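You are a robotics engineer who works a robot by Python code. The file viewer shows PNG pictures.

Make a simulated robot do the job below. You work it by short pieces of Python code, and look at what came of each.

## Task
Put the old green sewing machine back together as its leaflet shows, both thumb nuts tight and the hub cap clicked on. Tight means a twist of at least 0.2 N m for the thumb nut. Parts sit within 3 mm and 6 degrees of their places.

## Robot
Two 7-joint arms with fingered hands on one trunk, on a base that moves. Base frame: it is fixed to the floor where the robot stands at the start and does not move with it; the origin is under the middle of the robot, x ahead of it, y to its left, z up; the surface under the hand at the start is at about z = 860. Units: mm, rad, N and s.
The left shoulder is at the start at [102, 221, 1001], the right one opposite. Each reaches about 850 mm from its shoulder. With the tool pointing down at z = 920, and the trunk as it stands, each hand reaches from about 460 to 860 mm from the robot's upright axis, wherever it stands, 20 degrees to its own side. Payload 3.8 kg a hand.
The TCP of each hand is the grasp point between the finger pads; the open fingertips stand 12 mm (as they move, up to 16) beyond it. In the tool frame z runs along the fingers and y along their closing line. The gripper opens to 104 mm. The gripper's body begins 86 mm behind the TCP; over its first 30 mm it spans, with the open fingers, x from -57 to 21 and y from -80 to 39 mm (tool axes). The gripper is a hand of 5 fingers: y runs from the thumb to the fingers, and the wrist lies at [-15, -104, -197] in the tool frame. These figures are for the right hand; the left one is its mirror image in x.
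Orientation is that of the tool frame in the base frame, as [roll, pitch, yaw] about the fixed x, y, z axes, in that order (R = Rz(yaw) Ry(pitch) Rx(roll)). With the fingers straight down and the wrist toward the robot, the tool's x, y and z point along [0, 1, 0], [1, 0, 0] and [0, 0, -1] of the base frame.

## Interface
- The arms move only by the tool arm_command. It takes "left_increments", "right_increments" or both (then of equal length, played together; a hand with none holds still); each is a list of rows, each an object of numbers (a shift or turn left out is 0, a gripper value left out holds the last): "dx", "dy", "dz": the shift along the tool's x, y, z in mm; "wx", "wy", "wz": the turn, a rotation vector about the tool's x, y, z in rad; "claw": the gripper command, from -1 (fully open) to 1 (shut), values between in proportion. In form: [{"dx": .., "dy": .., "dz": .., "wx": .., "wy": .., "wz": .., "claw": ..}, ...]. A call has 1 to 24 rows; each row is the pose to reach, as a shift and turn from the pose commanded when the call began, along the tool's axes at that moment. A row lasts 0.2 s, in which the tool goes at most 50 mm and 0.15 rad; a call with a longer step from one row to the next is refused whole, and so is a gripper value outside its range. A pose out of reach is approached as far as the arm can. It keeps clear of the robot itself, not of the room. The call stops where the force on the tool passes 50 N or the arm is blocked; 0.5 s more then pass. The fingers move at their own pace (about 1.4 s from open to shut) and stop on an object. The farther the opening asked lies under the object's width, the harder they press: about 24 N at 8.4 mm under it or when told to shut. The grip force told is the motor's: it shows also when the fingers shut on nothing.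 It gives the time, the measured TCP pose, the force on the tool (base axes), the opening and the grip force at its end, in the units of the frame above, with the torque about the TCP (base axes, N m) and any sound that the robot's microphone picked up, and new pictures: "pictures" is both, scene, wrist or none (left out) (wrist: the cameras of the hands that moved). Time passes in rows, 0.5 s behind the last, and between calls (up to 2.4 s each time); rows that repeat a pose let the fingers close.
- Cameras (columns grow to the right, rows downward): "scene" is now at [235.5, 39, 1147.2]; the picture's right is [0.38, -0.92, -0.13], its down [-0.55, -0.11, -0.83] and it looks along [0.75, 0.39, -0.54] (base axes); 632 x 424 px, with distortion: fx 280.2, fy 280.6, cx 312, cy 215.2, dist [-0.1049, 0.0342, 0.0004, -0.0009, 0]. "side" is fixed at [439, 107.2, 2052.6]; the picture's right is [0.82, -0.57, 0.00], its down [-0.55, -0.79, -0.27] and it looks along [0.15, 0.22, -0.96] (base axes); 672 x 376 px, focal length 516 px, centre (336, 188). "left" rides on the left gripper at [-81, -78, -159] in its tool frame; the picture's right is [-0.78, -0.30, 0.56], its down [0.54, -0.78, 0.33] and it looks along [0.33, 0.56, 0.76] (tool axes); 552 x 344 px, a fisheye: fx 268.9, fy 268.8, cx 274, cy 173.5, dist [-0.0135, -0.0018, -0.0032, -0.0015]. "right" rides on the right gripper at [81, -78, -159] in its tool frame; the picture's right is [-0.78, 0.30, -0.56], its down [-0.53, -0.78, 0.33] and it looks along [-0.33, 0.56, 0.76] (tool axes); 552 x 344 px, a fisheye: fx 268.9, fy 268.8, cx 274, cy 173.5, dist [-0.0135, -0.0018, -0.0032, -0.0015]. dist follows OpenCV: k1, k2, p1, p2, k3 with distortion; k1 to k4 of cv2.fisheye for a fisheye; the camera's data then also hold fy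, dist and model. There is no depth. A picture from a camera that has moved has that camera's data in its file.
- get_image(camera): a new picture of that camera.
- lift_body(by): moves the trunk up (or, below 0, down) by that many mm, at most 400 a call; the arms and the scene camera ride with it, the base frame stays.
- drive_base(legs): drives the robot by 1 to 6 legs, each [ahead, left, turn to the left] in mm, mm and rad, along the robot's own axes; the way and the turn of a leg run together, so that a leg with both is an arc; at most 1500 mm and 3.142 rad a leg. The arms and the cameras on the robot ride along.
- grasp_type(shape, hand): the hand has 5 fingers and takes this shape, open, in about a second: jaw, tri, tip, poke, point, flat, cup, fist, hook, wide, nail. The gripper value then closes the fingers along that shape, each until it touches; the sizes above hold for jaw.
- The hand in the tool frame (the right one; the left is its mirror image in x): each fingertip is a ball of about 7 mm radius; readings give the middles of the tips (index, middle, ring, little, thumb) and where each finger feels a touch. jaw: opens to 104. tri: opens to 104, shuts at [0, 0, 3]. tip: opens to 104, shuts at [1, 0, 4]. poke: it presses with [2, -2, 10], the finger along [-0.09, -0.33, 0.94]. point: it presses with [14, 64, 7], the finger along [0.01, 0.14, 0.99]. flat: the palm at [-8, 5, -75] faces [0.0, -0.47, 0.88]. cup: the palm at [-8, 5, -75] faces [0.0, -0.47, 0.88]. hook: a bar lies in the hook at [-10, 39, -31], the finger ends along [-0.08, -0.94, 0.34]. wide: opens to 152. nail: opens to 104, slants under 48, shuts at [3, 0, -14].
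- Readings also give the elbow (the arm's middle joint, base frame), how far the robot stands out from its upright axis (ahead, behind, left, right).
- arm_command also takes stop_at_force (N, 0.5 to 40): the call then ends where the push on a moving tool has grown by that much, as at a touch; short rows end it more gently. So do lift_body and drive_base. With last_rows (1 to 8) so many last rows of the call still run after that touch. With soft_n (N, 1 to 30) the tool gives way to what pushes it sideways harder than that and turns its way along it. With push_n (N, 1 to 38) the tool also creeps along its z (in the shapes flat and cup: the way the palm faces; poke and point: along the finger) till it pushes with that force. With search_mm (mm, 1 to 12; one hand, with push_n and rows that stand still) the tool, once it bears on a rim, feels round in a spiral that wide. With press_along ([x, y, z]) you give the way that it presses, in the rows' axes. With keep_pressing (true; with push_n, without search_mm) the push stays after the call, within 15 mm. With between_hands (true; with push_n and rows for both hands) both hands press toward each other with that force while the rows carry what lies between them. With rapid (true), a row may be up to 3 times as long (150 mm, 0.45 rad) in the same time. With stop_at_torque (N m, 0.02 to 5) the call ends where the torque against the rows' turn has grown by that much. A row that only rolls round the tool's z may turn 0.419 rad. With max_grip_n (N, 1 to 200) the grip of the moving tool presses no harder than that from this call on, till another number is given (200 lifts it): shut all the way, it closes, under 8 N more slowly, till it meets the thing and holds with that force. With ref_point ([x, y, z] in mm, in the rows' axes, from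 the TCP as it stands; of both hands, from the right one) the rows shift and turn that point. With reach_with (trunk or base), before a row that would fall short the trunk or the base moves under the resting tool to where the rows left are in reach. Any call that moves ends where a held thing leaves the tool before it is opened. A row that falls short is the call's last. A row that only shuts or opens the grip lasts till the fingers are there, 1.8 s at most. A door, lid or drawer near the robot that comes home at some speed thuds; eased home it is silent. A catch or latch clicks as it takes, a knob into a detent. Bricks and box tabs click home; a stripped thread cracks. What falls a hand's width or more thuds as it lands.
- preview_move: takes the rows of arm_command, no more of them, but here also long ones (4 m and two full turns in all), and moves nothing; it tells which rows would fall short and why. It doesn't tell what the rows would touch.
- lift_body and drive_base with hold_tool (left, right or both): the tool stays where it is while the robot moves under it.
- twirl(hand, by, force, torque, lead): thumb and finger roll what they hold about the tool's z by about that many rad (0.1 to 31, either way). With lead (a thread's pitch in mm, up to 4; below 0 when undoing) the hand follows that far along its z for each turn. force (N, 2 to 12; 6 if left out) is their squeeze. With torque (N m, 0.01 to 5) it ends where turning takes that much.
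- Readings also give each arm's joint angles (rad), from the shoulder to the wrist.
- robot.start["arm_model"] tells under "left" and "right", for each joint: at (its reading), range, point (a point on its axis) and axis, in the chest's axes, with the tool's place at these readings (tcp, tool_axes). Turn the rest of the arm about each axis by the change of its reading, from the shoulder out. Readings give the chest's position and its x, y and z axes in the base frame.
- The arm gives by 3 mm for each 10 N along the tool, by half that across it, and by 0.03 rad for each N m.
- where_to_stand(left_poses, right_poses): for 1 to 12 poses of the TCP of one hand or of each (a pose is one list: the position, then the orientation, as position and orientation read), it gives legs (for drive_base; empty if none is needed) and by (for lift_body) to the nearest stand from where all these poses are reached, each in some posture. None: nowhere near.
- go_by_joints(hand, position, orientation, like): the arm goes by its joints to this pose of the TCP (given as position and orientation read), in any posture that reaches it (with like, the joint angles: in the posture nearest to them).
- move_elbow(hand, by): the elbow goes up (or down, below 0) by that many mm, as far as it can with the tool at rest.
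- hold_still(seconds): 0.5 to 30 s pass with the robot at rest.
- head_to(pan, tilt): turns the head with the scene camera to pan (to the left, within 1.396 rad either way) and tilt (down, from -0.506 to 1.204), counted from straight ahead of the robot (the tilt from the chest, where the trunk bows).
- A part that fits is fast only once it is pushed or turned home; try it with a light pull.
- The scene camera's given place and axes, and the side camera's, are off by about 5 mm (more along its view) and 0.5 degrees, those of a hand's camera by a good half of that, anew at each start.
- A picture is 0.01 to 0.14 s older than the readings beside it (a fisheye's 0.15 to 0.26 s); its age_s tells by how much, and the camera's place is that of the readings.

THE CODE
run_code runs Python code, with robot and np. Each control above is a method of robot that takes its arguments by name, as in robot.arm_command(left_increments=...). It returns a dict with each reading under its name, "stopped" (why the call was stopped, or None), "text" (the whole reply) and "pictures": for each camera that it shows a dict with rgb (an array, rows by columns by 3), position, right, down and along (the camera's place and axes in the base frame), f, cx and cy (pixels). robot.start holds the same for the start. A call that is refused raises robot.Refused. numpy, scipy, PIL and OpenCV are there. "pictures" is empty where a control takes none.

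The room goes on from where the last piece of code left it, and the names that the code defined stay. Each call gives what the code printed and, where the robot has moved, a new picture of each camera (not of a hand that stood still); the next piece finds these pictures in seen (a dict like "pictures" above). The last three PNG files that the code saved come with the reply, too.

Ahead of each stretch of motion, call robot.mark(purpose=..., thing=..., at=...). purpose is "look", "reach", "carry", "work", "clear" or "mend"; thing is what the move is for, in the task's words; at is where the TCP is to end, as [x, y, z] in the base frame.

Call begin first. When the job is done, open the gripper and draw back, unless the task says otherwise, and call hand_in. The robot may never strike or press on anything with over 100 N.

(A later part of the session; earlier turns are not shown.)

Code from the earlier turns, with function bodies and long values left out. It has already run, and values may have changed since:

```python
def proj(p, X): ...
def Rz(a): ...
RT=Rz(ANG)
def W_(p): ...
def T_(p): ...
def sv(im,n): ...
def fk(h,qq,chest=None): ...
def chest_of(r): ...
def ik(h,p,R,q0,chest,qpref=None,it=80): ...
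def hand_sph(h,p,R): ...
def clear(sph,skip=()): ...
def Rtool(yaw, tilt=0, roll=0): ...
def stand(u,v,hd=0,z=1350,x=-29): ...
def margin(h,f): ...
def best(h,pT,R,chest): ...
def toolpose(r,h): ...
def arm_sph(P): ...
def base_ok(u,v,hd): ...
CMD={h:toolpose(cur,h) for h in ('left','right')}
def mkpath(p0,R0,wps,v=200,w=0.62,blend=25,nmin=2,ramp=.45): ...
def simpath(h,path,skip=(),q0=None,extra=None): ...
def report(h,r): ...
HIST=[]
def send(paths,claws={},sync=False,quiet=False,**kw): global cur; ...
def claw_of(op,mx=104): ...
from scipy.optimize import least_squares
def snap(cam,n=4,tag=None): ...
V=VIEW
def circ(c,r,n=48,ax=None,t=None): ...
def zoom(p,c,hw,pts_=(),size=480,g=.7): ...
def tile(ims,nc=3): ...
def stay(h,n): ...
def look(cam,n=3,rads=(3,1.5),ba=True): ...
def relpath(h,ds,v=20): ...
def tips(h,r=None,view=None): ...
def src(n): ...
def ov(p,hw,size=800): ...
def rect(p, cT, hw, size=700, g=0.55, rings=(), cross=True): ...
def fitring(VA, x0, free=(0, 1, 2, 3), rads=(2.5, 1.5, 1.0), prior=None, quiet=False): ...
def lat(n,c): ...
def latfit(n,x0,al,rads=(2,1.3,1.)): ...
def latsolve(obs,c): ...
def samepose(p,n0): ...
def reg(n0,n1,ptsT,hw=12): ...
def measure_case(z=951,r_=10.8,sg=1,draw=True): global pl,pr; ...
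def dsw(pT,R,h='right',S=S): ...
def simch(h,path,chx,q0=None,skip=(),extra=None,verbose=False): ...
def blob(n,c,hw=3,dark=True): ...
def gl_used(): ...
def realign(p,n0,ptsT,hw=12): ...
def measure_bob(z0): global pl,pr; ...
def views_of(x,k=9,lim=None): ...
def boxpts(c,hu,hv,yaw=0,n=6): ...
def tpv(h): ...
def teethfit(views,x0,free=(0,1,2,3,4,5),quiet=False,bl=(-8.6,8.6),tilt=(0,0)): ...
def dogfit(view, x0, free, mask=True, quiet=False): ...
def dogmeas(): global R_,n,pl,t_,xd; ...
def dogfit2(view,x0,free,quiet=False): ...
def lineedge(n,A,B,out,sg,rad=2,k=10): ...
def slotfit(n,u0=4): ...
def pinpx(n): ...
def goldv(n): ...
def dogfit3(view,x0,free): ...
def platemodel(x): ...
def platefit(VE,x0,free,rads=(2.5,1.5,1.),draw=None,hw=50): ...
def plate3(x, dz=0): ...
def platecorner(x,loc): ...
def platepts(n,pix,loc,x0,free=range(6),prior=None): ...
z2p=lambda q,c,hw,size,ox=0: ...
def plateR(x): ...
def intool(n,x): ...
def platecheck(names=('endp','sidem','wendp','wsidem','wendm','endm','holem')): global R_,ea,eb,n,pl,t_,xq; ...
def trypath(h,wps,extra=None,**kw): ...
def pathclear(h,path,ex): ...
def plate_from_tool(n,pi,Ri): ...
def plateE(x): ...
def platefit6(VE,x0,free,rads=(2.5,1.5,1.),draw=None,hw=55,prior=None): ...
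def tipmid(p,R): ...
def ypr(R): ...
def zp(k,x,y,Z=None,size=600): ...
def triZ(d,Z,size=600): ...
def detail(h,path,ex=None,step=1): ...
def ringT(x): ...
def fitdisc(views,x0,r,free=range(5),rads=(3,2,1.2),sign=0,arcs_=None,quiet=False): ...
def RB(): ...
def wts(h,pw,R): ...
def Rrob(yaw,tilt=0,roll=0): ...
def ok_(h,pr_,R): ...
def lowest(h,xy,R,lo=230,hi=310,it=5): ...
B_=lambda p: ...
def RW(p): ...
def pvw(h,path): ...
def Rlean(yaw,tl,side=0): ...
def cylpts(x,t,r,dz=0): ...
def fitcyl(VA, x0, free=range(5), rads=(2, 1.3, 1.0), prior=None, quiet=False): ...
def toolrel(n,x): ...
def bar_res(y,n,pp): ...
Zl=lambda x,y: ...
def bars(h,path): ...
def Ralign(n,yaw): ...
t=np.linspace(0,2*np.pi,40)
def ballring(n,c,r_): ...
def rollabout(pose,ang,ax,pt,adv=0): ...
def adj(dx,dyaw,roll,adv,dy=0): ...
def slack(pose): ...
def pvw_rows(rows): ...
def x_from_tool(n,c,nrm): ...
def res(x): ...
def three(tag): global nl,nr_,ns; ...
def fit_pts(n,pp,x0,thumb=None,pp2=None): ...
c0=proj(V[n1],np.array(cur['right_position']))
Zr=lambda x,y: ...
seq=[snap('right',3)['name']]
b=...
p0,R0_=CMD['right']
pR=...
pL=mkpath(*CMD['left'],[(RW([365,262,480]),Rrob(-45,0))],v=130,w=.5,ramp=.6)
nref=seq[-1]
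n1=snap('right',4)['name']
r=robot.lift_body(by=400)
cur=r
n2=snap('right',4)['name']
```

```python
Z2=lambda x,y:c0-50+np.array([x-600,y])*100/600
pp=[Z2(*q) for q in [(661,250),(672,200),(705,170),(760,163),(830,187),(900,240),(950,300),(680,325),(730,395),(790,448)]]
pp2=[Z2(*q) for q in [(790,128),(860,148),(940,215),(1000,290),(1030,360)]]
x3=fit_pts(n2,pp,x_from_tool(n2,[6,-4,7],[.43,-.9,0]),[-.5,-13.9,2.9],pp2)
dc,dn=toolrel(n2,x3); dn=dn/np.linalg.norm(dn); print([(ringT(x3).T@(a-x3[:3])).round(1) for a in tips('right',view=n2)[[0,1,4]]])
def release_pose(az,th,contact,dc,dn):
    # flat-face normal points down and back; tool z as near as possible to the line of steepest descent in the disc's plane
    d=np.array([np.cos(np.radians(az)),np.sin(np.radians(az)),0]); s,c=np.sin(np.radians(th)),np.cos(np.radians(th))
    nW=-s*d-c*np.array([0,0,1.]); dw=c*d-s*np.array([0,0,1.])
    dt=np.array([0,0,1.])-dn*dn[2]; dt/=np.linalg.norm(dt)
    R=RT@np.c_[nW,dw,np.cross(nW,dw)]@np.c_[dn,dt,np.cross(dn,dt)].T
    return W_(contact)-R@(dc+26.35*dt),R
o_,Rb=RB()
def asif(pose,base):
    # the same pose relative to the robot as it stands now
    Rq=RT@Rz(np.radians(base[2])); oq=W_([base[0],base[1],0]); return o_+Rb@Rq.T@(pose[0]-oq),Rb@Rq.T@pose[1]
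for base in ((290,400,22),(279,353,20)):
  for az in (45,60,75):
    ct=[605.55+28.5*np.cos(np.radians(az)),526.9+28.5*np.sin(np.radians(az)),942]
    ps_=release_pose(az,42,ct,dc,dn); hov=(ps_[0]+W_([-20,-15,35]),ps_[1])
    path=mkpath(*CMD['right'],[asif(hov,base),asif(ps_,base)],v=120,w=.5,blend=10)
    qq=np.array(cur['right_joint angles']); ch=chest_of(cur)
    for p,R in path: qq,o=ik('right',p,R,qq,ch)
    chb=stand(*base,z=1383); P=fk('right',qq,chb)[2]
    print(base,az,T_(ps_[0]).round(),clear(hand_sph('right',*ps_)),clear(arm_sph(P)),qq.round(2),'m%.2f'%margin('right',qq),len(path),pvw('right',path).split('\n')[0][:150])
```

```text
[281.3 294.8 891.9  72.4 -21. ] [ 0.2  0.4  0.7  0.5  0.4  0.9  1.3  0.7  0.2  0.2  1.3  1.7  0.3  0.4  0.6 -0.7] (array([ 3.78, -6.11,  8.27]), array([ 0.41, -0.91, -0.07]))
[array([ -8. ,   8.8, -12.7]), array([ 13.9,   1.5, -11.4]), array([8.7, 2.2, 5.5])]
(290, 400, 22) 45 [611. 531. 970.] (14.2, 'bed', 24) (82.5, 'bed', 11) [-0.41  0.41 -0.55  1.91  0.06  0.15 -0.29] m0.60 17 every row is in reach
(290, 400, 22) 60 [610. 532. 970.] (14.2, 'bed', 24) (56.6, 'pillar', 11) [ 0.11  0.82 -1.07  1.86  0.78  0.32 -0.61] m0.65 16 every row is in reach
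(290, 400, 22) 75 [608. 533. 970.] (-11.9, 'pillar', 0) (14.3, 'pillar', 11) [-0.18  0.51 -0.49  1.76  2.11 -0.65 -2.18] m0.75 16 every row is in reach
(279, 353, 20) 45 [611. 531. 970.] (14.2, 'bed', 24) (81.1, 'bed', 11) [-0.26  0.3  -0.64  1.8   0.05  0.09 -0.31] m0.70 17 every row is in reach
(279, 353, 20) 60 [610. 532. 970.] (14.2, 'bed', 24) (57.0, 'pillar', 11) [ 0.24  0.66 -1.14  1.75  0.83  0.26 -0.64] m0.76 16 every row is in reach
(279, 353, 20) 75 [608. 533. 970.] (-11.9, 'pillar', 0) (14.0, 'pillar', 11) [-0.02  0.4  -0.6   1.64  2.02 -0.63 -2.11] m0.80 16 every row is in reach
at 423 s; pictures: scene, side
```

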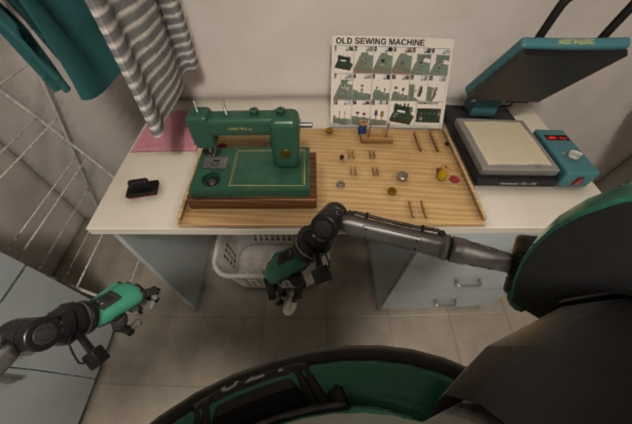

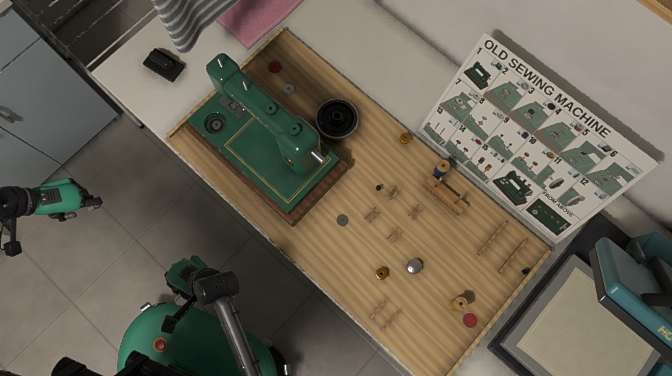

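```python
G={'discL':([803,491.5,866],(90,105,120,135)),'feltL':([825.5,563.5,866],(90,105,120,135)),'wheel':([829,347,905],(75,90,105,120,150)),'discR':([646,165,866],(-20,10,40,70)),
   'spring1':([763,156,884],(0,30,60)),'spring2':([837,-220,884],(-75,-45,-15,10)),'nut1':([613,16,882],(-45,0,45)),'nut2':([898,189,882],(0,30,60,90)),'cap':([677,-28,884],(-45,0,45)),
   'pinA':([852,57,936],(-30,0,30,60)),'pinB':([852.5,-3.5,936],(-30,0,30)),'feltR':([669.5,-197.4,866],(-90,-60,-30,0)),'yellow':([673,-152,912],(-60,-30,0)),'blue':([894,74,912],(0,30,60,90)),
   'stud1':([678,531,1125],(30,60,90,120)),'stud2':([678,462,1105],(30,60,90,120)),'boss1':([678,390,1175],(30,60,90)),'boss2':([678,326,1175],(30,60,90))}
for base in ((279,353,20),(290,400,22),(300,385,22),(305,400,15),(305,400,28)):
    ch=stand(*base,z=1383); print(base,'base clr %.0f'%base_ok(*base))
    print('   ',' | '.join(k+':'+','.join('-' if (b:=best('right',p,Rtool(y),ch)) is None else str(b[1]) for y in ys) for k,(p,ys) in G.items()))
```

```text
(279, 353, 20) base clr 23
    discL:8,-,-,- | feltL:-,-,-,- | wheel:31,35,45,50,- | discR:16,14,21,29 | spring1:14,26,40 | spring2:51,45,44,- | nut1:12,19,34 | nut2:28,43,48,- | cap:15,32,47 | pinA:23,36,47,48 | pinB:38,40,46 | feltR:44,27,35,43 | yellow:38,39,60 | blue:44,49,49,- | stud1:26,26,20,26 | stud2:25,22,22,25 | boss1:25,25,28 | boss2:0,23,25
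(290, 400, 22) base clr 5
    discL:9,12,30,- | feltL:14,-,-,- | wheel:27,29,41,44,- | discR:14,14,27,34 | spring1:14,32,46 | spring2:51,49,48,- | nut1:9,23,44 | nut2:29,41,47,- | cap:17,42,51 | pinA:31,42,48,51 | pinB:47,49,49 | feltR:41,30,32,38 | yellow:37,59,71 | blue:41,47,48,- | stud1:25,25,20,25 | stud2:22,26,22,22 | boss1:-,24,25 | boss2:-,0,23
(300, 385, 22) base clr -5
    discL:11,12,28,- | feltL:12,-,-,- | wheel:27,29,33,46,51 | discR:14,14,22,30 | spring1:13,28,42 | spring2:48,47,50,- | nut1:7,19,42 | nut2:26,40,47,49 | cap:15,42,50 | pinA:29,42,50,50 | pinB:47,46,54 | feltR:40,25,32,42 | yellow:31,57,72 | blue:39,48,48,- | stud1:27,25,18,25 | stud2:24,23,21,24 | boss1:-,0,25 | boss2:-,-,25
(305, 400, 15) base clr 11
    discL:10,10,-,- | feltL:-,-,-,- | wheel:24,28,32,48,- | discR:13,12,24,31 | spring1:14,28,40 | spring2:50,49,48,- | nut1:10,21,42 | nut2:26,41,49,- | cap:15,43,50 | pinA:26,38,49,48 | pinB:41,40,49 | feltR:44,33,37,46 | yellow:43,43,60 | blue:42,50,49,- | stud1:28,26,20,26 | stud2:23,23,22,22 | boss1:0,22,24 | boss2:-,0,25
(305, 400, 28) base clr -26
    discL:13,15,19,31 | feltL:14,20,-,- | wheel:28,28,33,41,40 | discR:12,10,18,26 | spring1:14,33,47 | spring2:50,50,50,- | nut1:5,19,33 | nut2:28,36,49,49 | cap:14,39,50 | pinA:40,47,57,53 | pinB:45,52,58 | feltR:38,21,32,33 | yellow:33,51,63 | blue:38,48,50,51 | stud1:23,24,19,24 | stud2:0,24,19,24 | boss1:-,-,23 | boss2:-,-,27
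at 423 s; pictures: none, as the robot has not moved
```

```python
BASE=(285,400,22)
ct=[605.55+28.5*np.cos(np.radians(45)),526.9+28.5*np.sin(np.radians(45)),942]
ps_=release_pose(45,42,ct,dc,dn); hov=(ps_[0]+W_([-14,-10,30]),ps_[1]); print(clear(hand_sph('right',*hov)))
pR=mkpath(*CMD['right'],[asif(hov,BASE)],v=120,w=.5,ramp=.6); print(len(pR),pvw('right',pR).split('\n')[0]); simpath('right',pR)
pL=mkpath(*CMD['left'],[asif((W_([535,740,1024]),Rtool(-20)),BASE)],v=120,w=.5,ramp=.6); print(len(pL),pvw('left',pL).split('\n')[0]); simpath('left',pL)
robot.mark(purpose='mend',thing='round cover',at=ps_[0].tolist())
r=send({'right':pR,'left':pL})
if not r['stopped']: CMD['right']=pR[-1]; CMD['left']=pL[-1]
n3=snap('right',3)['name']; print(r['right_fingertips'])
sv(tile([zoom(V[k],c0,50,[],600,.55) for k in (n2,n3)],2),'cov3.png')
xb=np.array(r['robot x, y, heading']); tgt=W_([BASE[0],BASE[1],0]); hd=np.arctan2(RT[1,0],RT[0,0])+np.radians(BASE[2]); dth=hd-xb[2]
d=Rz(-(xb[2]+dth/2))@(tgt-[xb[0],xb[1],0]); leg=[float(d[0]),float(d[1]),float(dth)]; print(leg)
```

```text
(39.4, 'head', 20)
16 every row is in reach
 sim right rows 16 ik True hand (150.1, 'table', 13, 0) arm (235.1, 'table', 11, 0) jmargin 0.38 elbow [  27.  -94. 1132.] q [-0.48  0.44 -0.52  2.05  0.1   0.09 -0.33]
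10 every row is in reach
 sim left rows 10 ik True hand (201.2, 'table', 15, 0) arm (382.6, 'table', 11, 0) jmargin 0.32 elbow [-140.  727. 1279.] q [-0.02  1.25 -0.4   2.2   1.07 -0.79 -0.02]
right t=426.5 T [ 316.39  359.21 1001.1 ] yaw 79.0 z [ 0.57  0.53 -0.62] F [-0.16 -0.27 -0.1 ] Tq [ 0.04 -0.02  0.  ] open 7.4 grip 9.6 stop: None | cmd-meas [-0.32 -0.36 -0.75] 0.47
    {'right_touch': [[11.7, 5.1, 2.1], [-11.0, -5.0, 2.7], None, None, [-2.0, -9.3, 2.9]], "left joints allow a turn about the tool's z of": [3.316, -1.745], "right joints allow a turn about the tool's z of": [0.349, -4.712]}
left t=426.5 T [ 259.96  580.62 1025.4 ] yaw -22.2 z [ 0. -0. -1.] F [0.01 0.51 0.2 ] Tq [ 0.01 -0.02  0.  ] open 27.2 grip 0.1 stop: None | cmd-meas [ 1.91 -0.81 -1.4 ] 0.32
    {'right_touch': [[11.7, 5.1, 2.1], [-11.0, -5.0, 2.7], None, None, [-2.0, -9.3, 2.9]], "left joints allow a turn about the tool's z of": [3.316, -1.745], "right joints allow a turn about the tool's z of": [0.349, -4.712]}
view R260
[[7.9, 10.1, 3.5], [-12.6, -0.7, 3.0], [-25.8, -5.3, -65.0], [-36.8, -6.2, -71.1], [-0.9, -13.9, 2.9]]
[320.2412343072503, 39.00918641357432, 0.03547243543875256]
at 427 s; pictures: scene, right, left, side, cov3.png
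```

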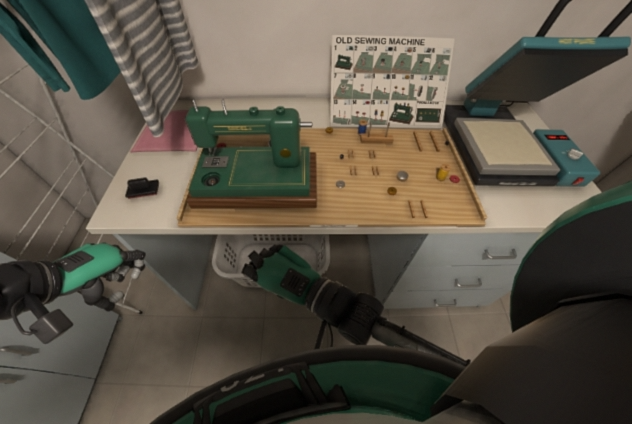

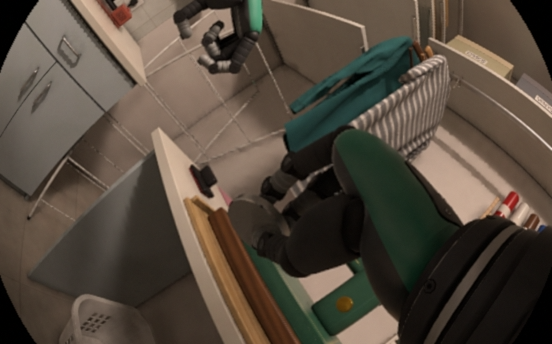

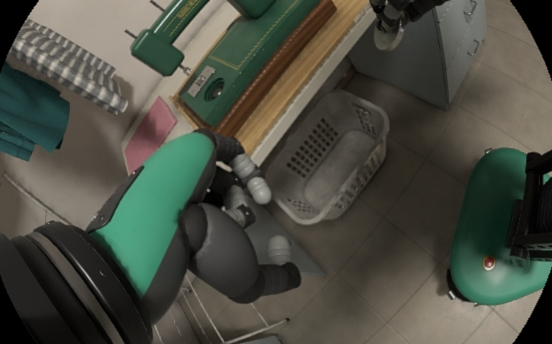

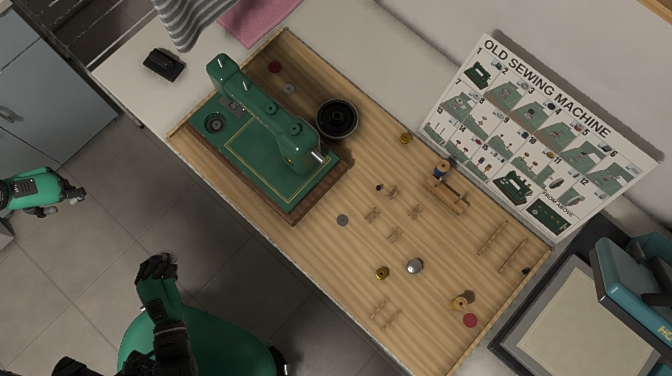

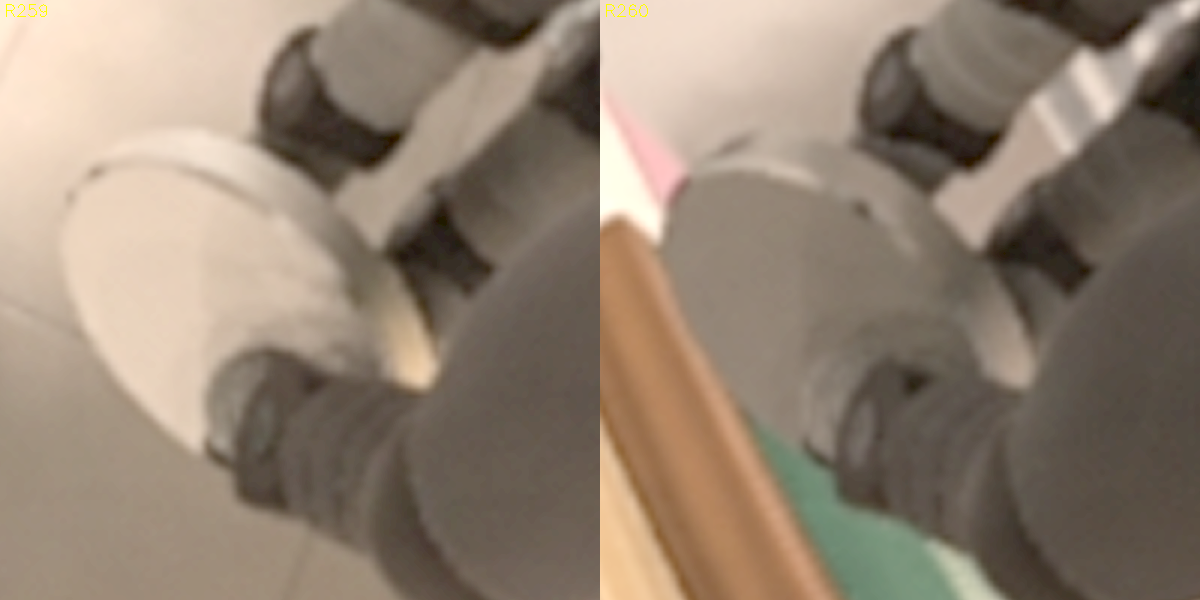

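```python
r=robot.drive_base(legs=[leg],stop_at_force=15); cur=r; HIST.append(r)
for h in ('left','right'): CMD[h]=toolpose(r,h); report(h,r)
xb=np.array(r['robot x, y, heading']); print(T_(np.array([xb[0],xb[1],0])),np.degrees(xb[2]-np.arctan2(RT[1,0],RT[0,0])),r['chest position'])
pr=look('right',4); pl=look('left',4); nr_,nl=pr['name'],pl['name']
WELL=[605.55,526.9,941.95]; x3=x_from_tool(nr_,dc,dn); print(x3)
sv(np.hstack([zoom(V[k],proj(V[k],W_([600,525,965])),hw,[cylpts(x3,t,26.35),cylpts(x3,t,26.35,-5.5),circ(W_(WELL),26.6)],800,.55) for k,hw in ((nr_,80),(nl,50))]),'cov3.png')
```

```text
left t=433.5 T [ 535.55  746.36 1024.3 ] yaw -20.0 z [ 0. -0. -1.] F [ 0.05 -0.22  0.1 ] Tq [-0.04 -0.02 -0.01] open 27.2 grip 0.2 stop: None | cmd-meas [0. 0. 0.] 0.0
    {'right_touch': [[9.2, 4.8, 2.1], [-11.0, -3.9, 3.0], None, None, [-3.8, -9.4, 2.6]]}
right t=433.5 T [598.13 525.4  999.9 ] yaw 81.2 z [ 0.55  0.55 -0.62] F [-0.37  0.19  0.2 ] Tq [-0.03  0.02 -0.01] open 7.9 grip 9.2 stop: None | cmd-meas [0. 0. 0.] 0.0
    {'right_touch': [[9.2, 4.8, 2.1], [-11.0, -3.9, 3.0], None, None, [-3.8, -9.4, 2.6]]}
[282.31 406.03   0.  ] 22.660480797424057 [163.7, 442.4, 1381.2]
view R261
 tcp [ 598.4   524.74 1000.61] cmd-act [-0.28  0.66 -0.71] tilt [554.09 551.78] pts 2 crv 36
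view L262
 tcp [ 534.3   745.22 1024.51] cmd-act [ 1.25  1.15 -0.21] tilt [ 2.51 -1.04] pts 1 crv 8
[599.2  526.77 989.88 147.2  -28.54]
at 433 s; pictures: scene, right, left, side, cov3.png
```

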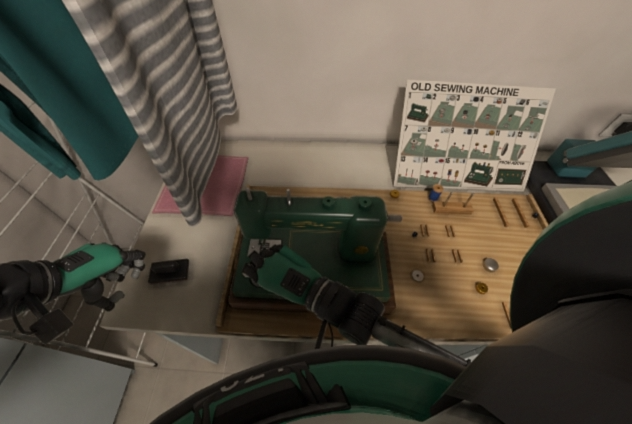

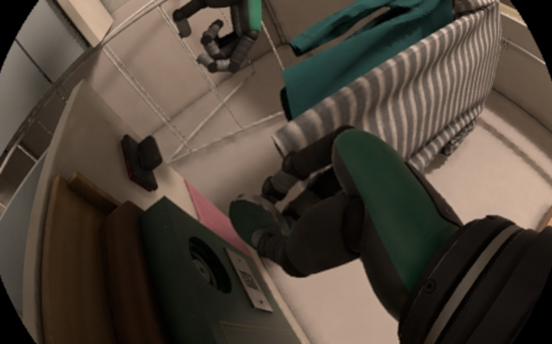

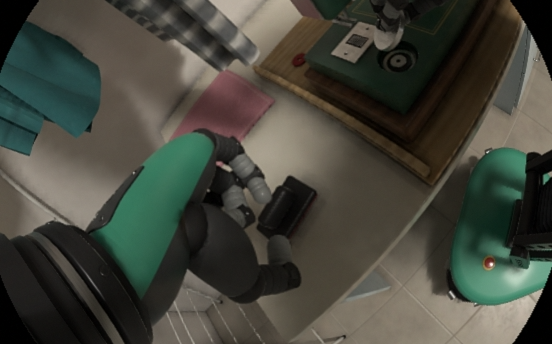

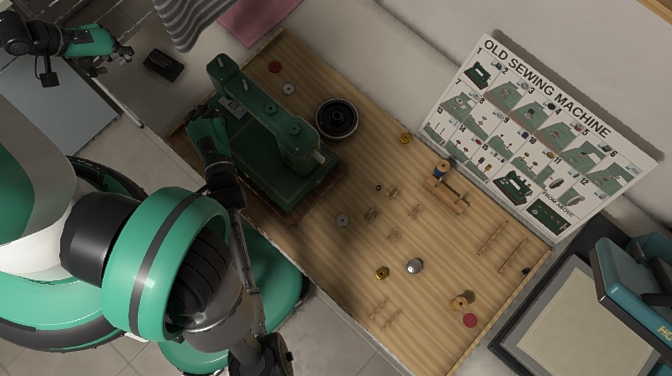

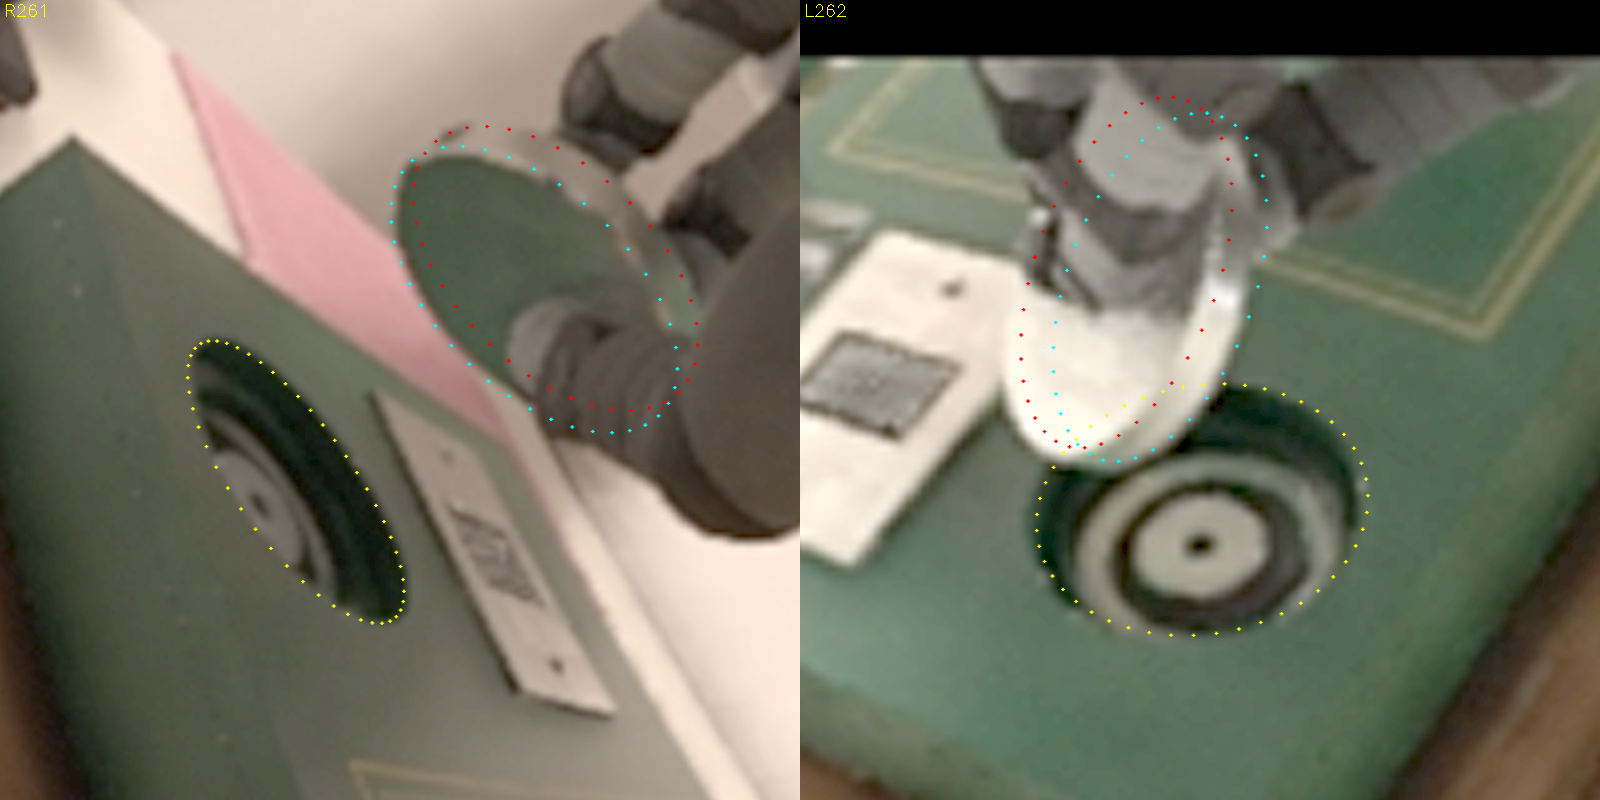

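```python
wl=fitring({nl:[(0,360,1)]},[*WELL,26.6],(0,1)); wr=fitring({nr_:[(0,360,1)]},[*WELL,26.6],(0,1))
cR=proj(V[nr_],W_([600,525,965])); cL=proj(V[nl],W_([600,525,965]))
ZR=lambda x,y:cR-80+np.array([x,y])*160/800
ZL=lambda x,y:cL-50+np.array([x-800,y])*100/800
obs=[(nr_,0,[ZR(*q) for q in [(397,215),(405,172),(450,153),(500,163),(560,192),(625,255),(665,315),(412,280),(450,340),(500,382)]]),
     (nr_,-5.5,[ZR(*q) for q in [(480,126),(540,135),(640,210),(695,300)]]),
     (nl,-5.5,[ZL(*q) for q in [(1004,350),(1008,410),(1035,450),(1185,350),(1205,280)]]),
     (nl,0,[ZL(*q) for q in [(1100,468),(1150,457),(1200,420),(1232,360),(1250,290)]])]
tt=np.linspace(0,2*np.pi,1440); off=W_(np.r_[wl[:2]-WELL[:2],0])
def res(x):
    e=[]
    for n_,dz,pp in obs:
        P=proj(V[n_],cylpts(x,tt,26.35,dz)+(off if n_==nl else 0)); e+=[np.linalg.norm(P-q,axis=1).min() for q in pp]
    return np.array(e)
so=least_squares(res,x3,diff_step=1e-5,loss='soft_l1'); x4=so.x; print(x4.round(2),so.fun.round(1),toolrel(nr_,x4))
P=cylpts(x4,tt,26.35); print('low point',T_(P[P[:,2].argmin()]),'lean',np.degrees(np.arccos(-ringT(x4)[2,2])),'az',np.degrees(np.arctan2(-ringT(x4)[1,2],-ringT(x4)[0,2])))
sv(np.hstack([zoom(V[k],proj(V[k],W_([600,525,965])),hw,[cylpts(x4,t,26.35)+o,cylpts(x4,t,26.35,-5.5)+o,circ(W_(WELL),26.6)+o],800,.55) for k,hw,o in ((nr_,80,0),(nl,50,off))]),'cov3.png')
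```

```text
[606.54 527.64 941.95  26.6 ] n 59 med 0.22 [('L262', 0.07)]
[607.07 527.64 941.95  26.6 ] n 78 med 0.19 [('R261', 0.07)]
[600.09 527.48 989.92 146.23 -25.67] [1.6 0.7 0.5 0.6 0.2 0.8 0.4 0.5 0.5 0.2 0.6 1.7 1.  0.7 0.5 0.5 0.9 0.2 0.9 0.4 0.8 1.5 0.9 0.2] (array([ 3.36, -5.49,  9.12]), array([ 0.37, -0.93, -0.05]))
low point [613.01 542.41 972.47] lean 41.471739199091225 az 49.15083488396657
at 433 s; pictures: cov3.png
```

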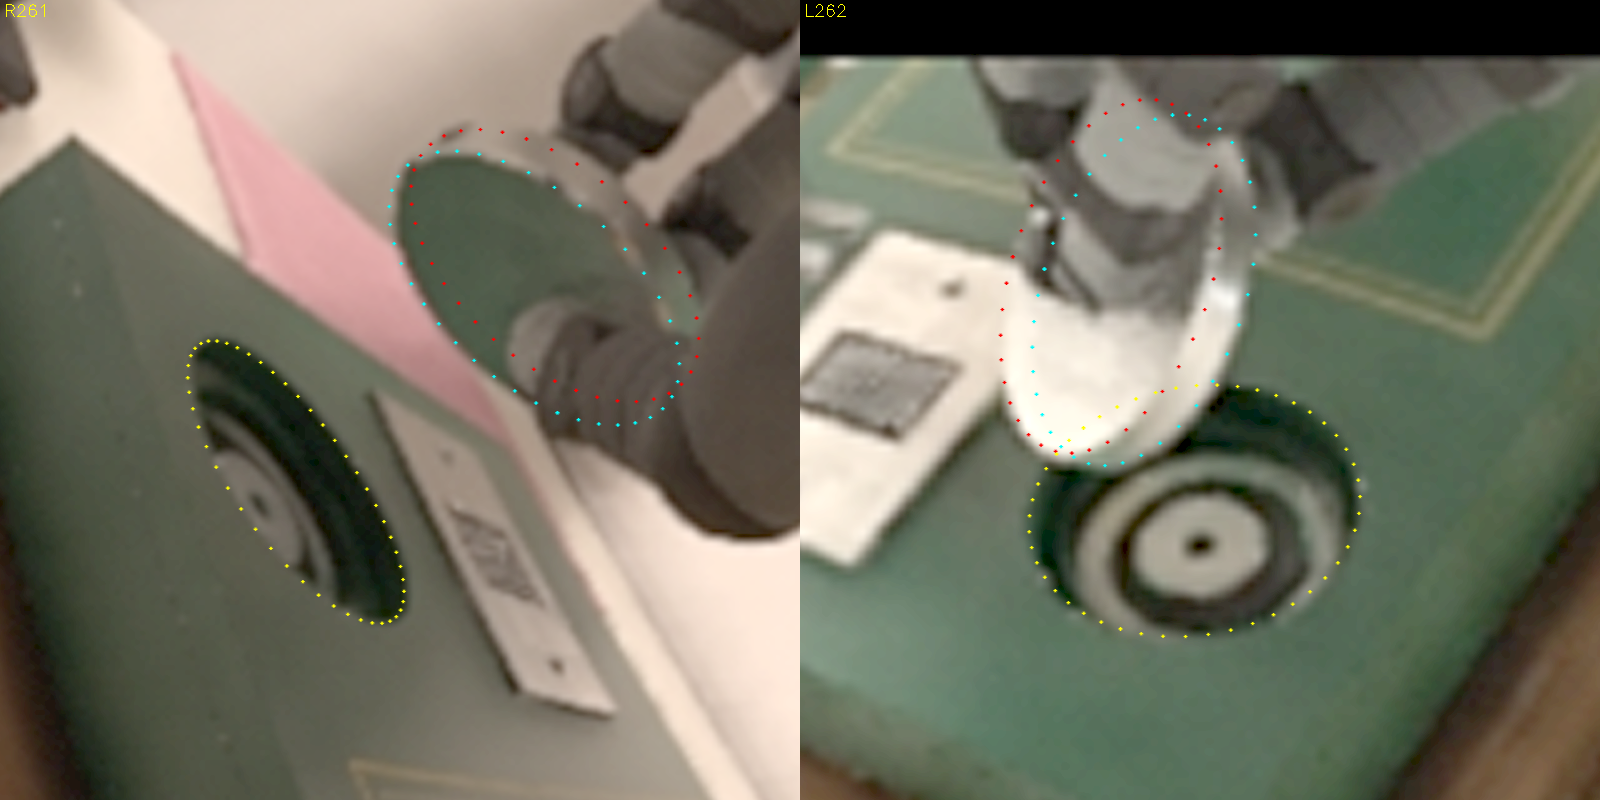

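```python
dc,dn=toolrel(nr_,x4); dn=dn/np.linalg.norm(dn)
full=relpath('right',[(6.7,.8,-34.5)],v=40); simpath('right',full); print(pvw('right',full).split('\n')[0])
path=relpath('right',[(6.5,.8,-20),(6.5,.8,-28)],v=30)
r=send({'right':path})
if not r['stopped']: CMD['right']=path[-1]
pr=look('right',4); pl=look('left',4); nr_,nl=pr['name'],pl['name']
x4=x_from_tool(nr_,dc,dn); P=cylpts(x4,tt,26.35); lp=T_(P[P[:,2].argmin()]); print('low point',lp,'r',np.linalg.norm(lp[:2]-WELL[:2]))
wl=fitring({nl:[(100,300,1)]},[*WELL,26.6],(0,1)); off=W_(np.r_[wl[:2]-WELL[:2],0])
sv(np.hstack([zoom(V[k],proj(V[k],W_([607,527,950])),hw,[cylpts(x4,t,26.35)+o,cylpts(x4,t,26.35,-5.5)+o,circ(W_(WELL),26.6)+o],800,.55) for k,hw,o in ((nr_,60,0),(nl,38,off))]),'cov3.png')
```

```text
sim right rows 6 ik True hand (9.6, 'bed', 24, 5) arm (86.5, 'bed', 11, 5) jmargin 0.46 elbow [ 335.   71. 1124.] q [-0.43  0.43 -0.54  1.93  0.09  0.16 -0.31]
every row is in reach
right t=435.0 T [602.93 525.33 972.9 ] yaw 81.2 z [ 0.56  0.55 -0.62] F [ 0.5  0.4 -0.8] Tq [ 0.01 -0.02 -0.03] open 7.9 grip 9.6 stop: None | cmd-meas [ 1.7   0.87 -1.  ] 0.18
    {'right_touch': [[8.9, 4.0, 3.4], [-10.4, -4.3, 3.2], None, None, [-2.9, -9.2, 2.8]], "right joints allow a turn about the tool's z of": [0.524, -4.712]}
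view R263
 tcp [603.35 525.66 973.28] cmd-act [ 1.28  0.53 -1.38] tilt [554.48 551.21] pts 0 crv 30
view L264
 tcp [ 533.06  744.97 1025.01] cmd-act [ 2.49  1.39 -0.71] tilt [ 3.46 -0.7 ] pts 2 crv 6
low point [617.97 543.36 945.16] r 20.62048017018852
[606.88 525.98 941.95  26.6 ] n 27 med 0.26 [('L264', 0.03)]
at 435 s; pictures: scene, right, side, cov3.png
```

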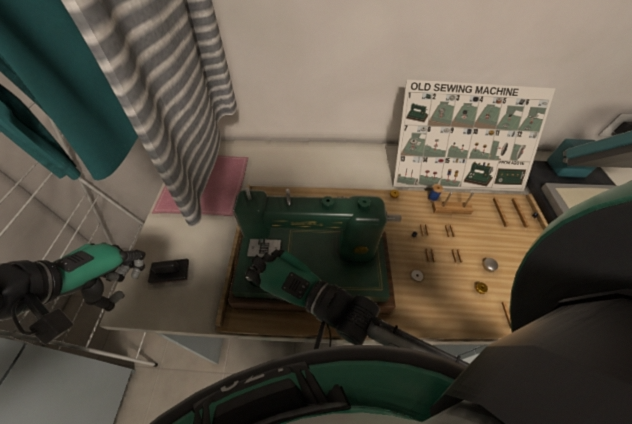

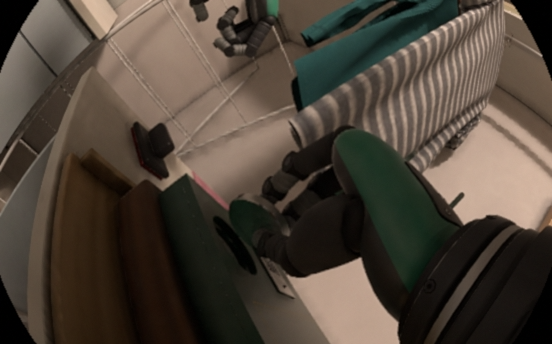

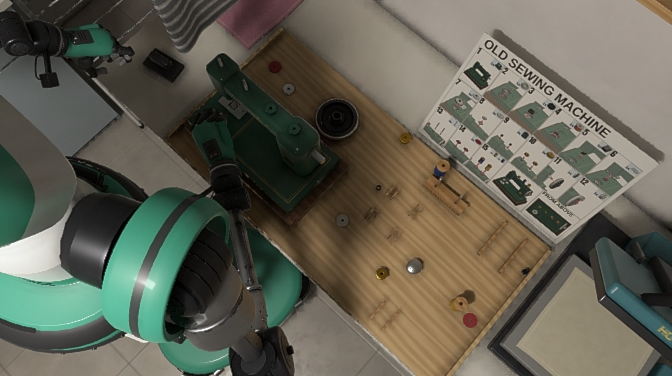

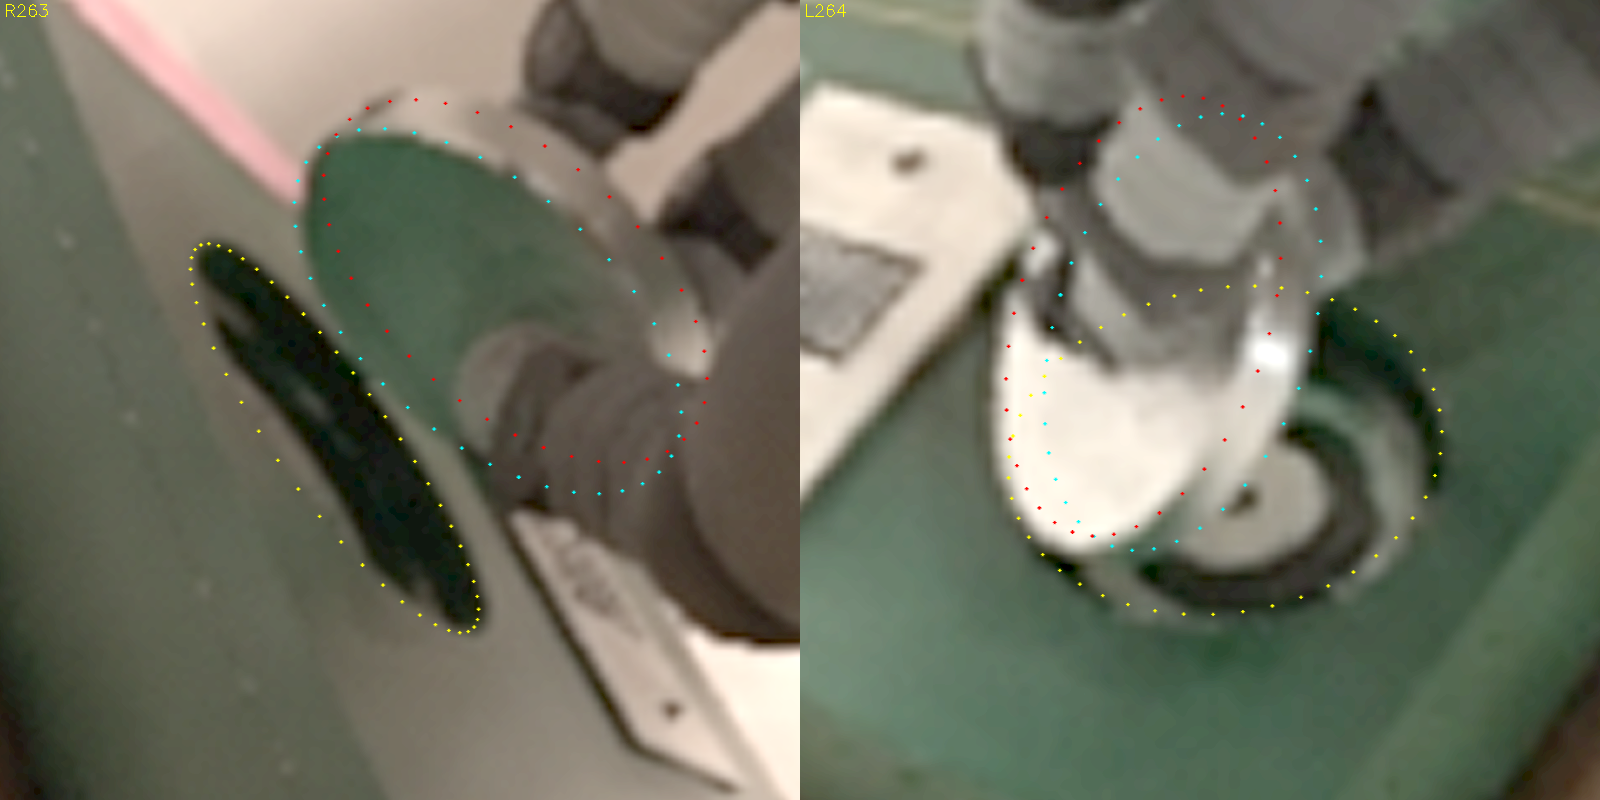

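```python
path=relpath('right',[(1.2,-1.0,-2.5),(1.2,-1.0,-7.3)],v=7)
r=send({'right':path},stop_at_force=1.5)
if not r['stopped']: CMD['right']=path[-1]
pr=look('right',4); pl=snap('left',4); samepose(pl,'L262'); nr_,nl=pr['name'],pl['name']
x4=x_from_tool(nr_,dc,dn); P=cylpts(x4,tt,26.35); lp=T_(P[P[:,2].argmin()]); print('low point',lp,'r',np.linalg.norm(lp[:2]-WELL[:2]),tips('right',view=nr_)[[0,1,4]])
off=W_([.99,.74,0])
sv(np.hstack([zoom(V[k],proj(V[k],W_([607,527,950])),hw,[cylpts(x4,t,26.35)+o,cylpts(x4,t,26.35,-5.5)+o,circ(W_(WELL),26.6)+o],800,.55) for k,hw,o in ((nr_,60,0),(nl,38,off))]),'cov3.png')
```

```text
right t=436.9 T [605.75 524.18 966.  ] yaw 81.2 z [ 0.56  0.55 -0.62] F [ 0.05 -0.22 -0.7 ] Tq [-0.01 -0.02 -0.01] open 7.8 grip 8.7 stop: None | cmd-meas [ 0.08  1.02 -1.4 ] 0.18
    {'right_touch': [[8.4, 5.5, 2.9], [-10.9, -3.2, 2.5], None, None, [-4.0, -9.4, 3.1]], "right joints allow a turn about the tool's z of": [0.524, -4.887]}
view R265
 tcp [605.21 524.14 965.53] cmd-act [ 0.61  1.06 -0.93] tilt [554.09 551.58] pts 0 crv 21
view L266
low point [619.83 541.82 937.39] r 20.653936634557628 [[601.72 536.73 967.95]
 [617.2  519.5  967.26]
 [606.07 515.66 954.13]]
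at 437 s; pictures: scene, right, side, cov3.png
```

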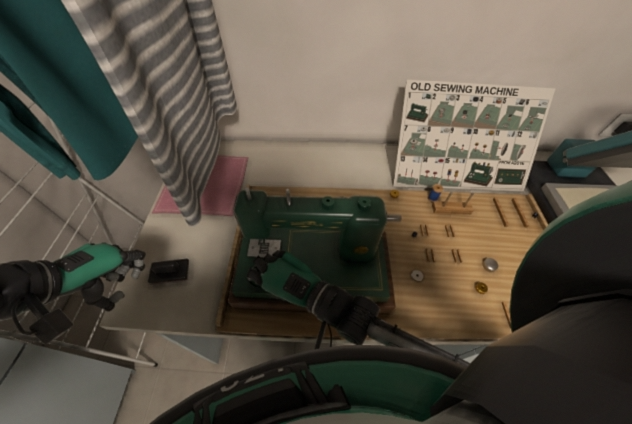

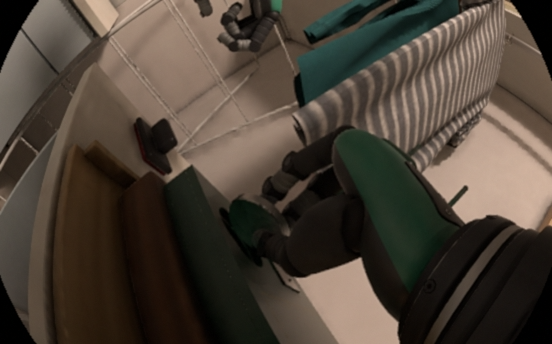

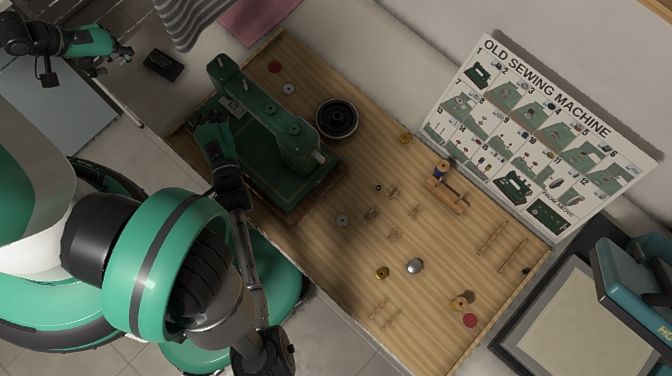

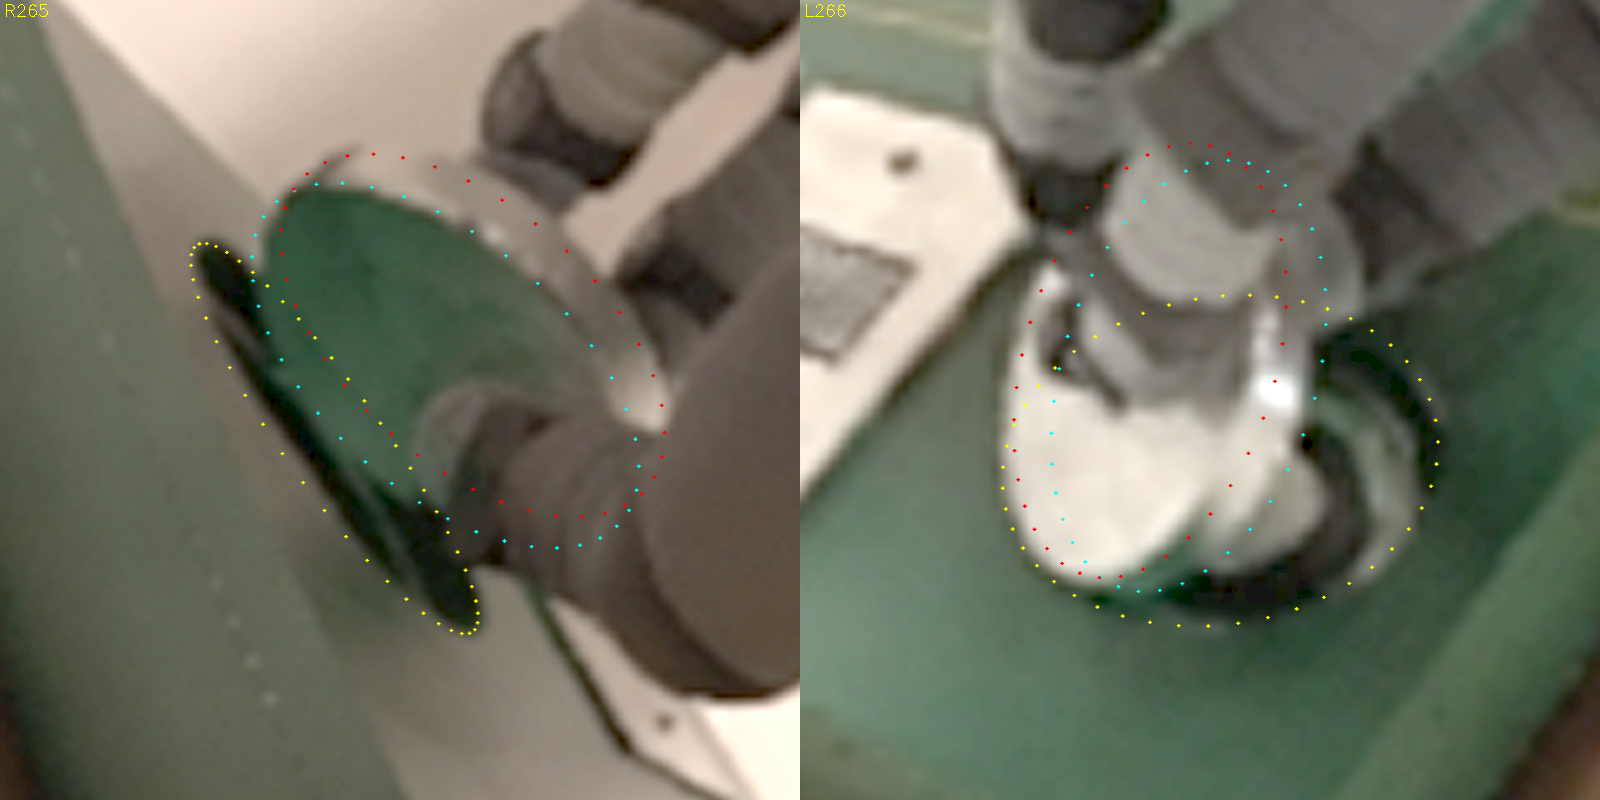

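```python
path=relpath('right',[(-10,-4,-1),(-30,-24,-2),(-40,-35,4)],v=16); simpath('right',path); print(pvw('right',path).split('\n')[0])
robot.mark(purpose='carry',thing='round cover',at=path[-1][0].tolist())
r=send({'right':stay('right',2)+path},{'right':claw_of(17)})
if not r['stopped']: CMD['right']=path[-1]
pr=snap('right',4); pl=snap('left',4); samepose(pl,'L262'); nr_,nl=pr['name'],pl['name']
sv(np.hstack([zoom(V[k],proj(V[k],W_([607,527,945])),hw,[circ(W_(WELL),26.6)+o],800,.55) for k,hw,o in ((nr_,55,0),(nl,38,off))]),'cov3.png')
```

```text
sim right rows 19 ik True hand (7.3, 'bed', 24, 8) arm (86.2, 'bed', 11, 0) jmargin 0.50 elbow [ 303.   41. 1150.] q [-0.61  0.48 -0.49  2.02  0.08  0.23 -0.34]
every row is in reach
right t=442.4 T [564.86 488.66 967.4 ] yaw 81.2 z [ 0.56  0.55 -0.62] F [-0.34 -1.05 -0.5 ] Tq [-0.01  0.02 -0.02] open 17.9 grip 0.0 stop: None | cmd-meas [0.97 1.54 1.2 ] 0.18
    {"right joints allow a turn about the tool's z of": [0.524, -4.363]}
view R267
view L268
at 442 s; pictures: scene, right, side, cov3.png
```

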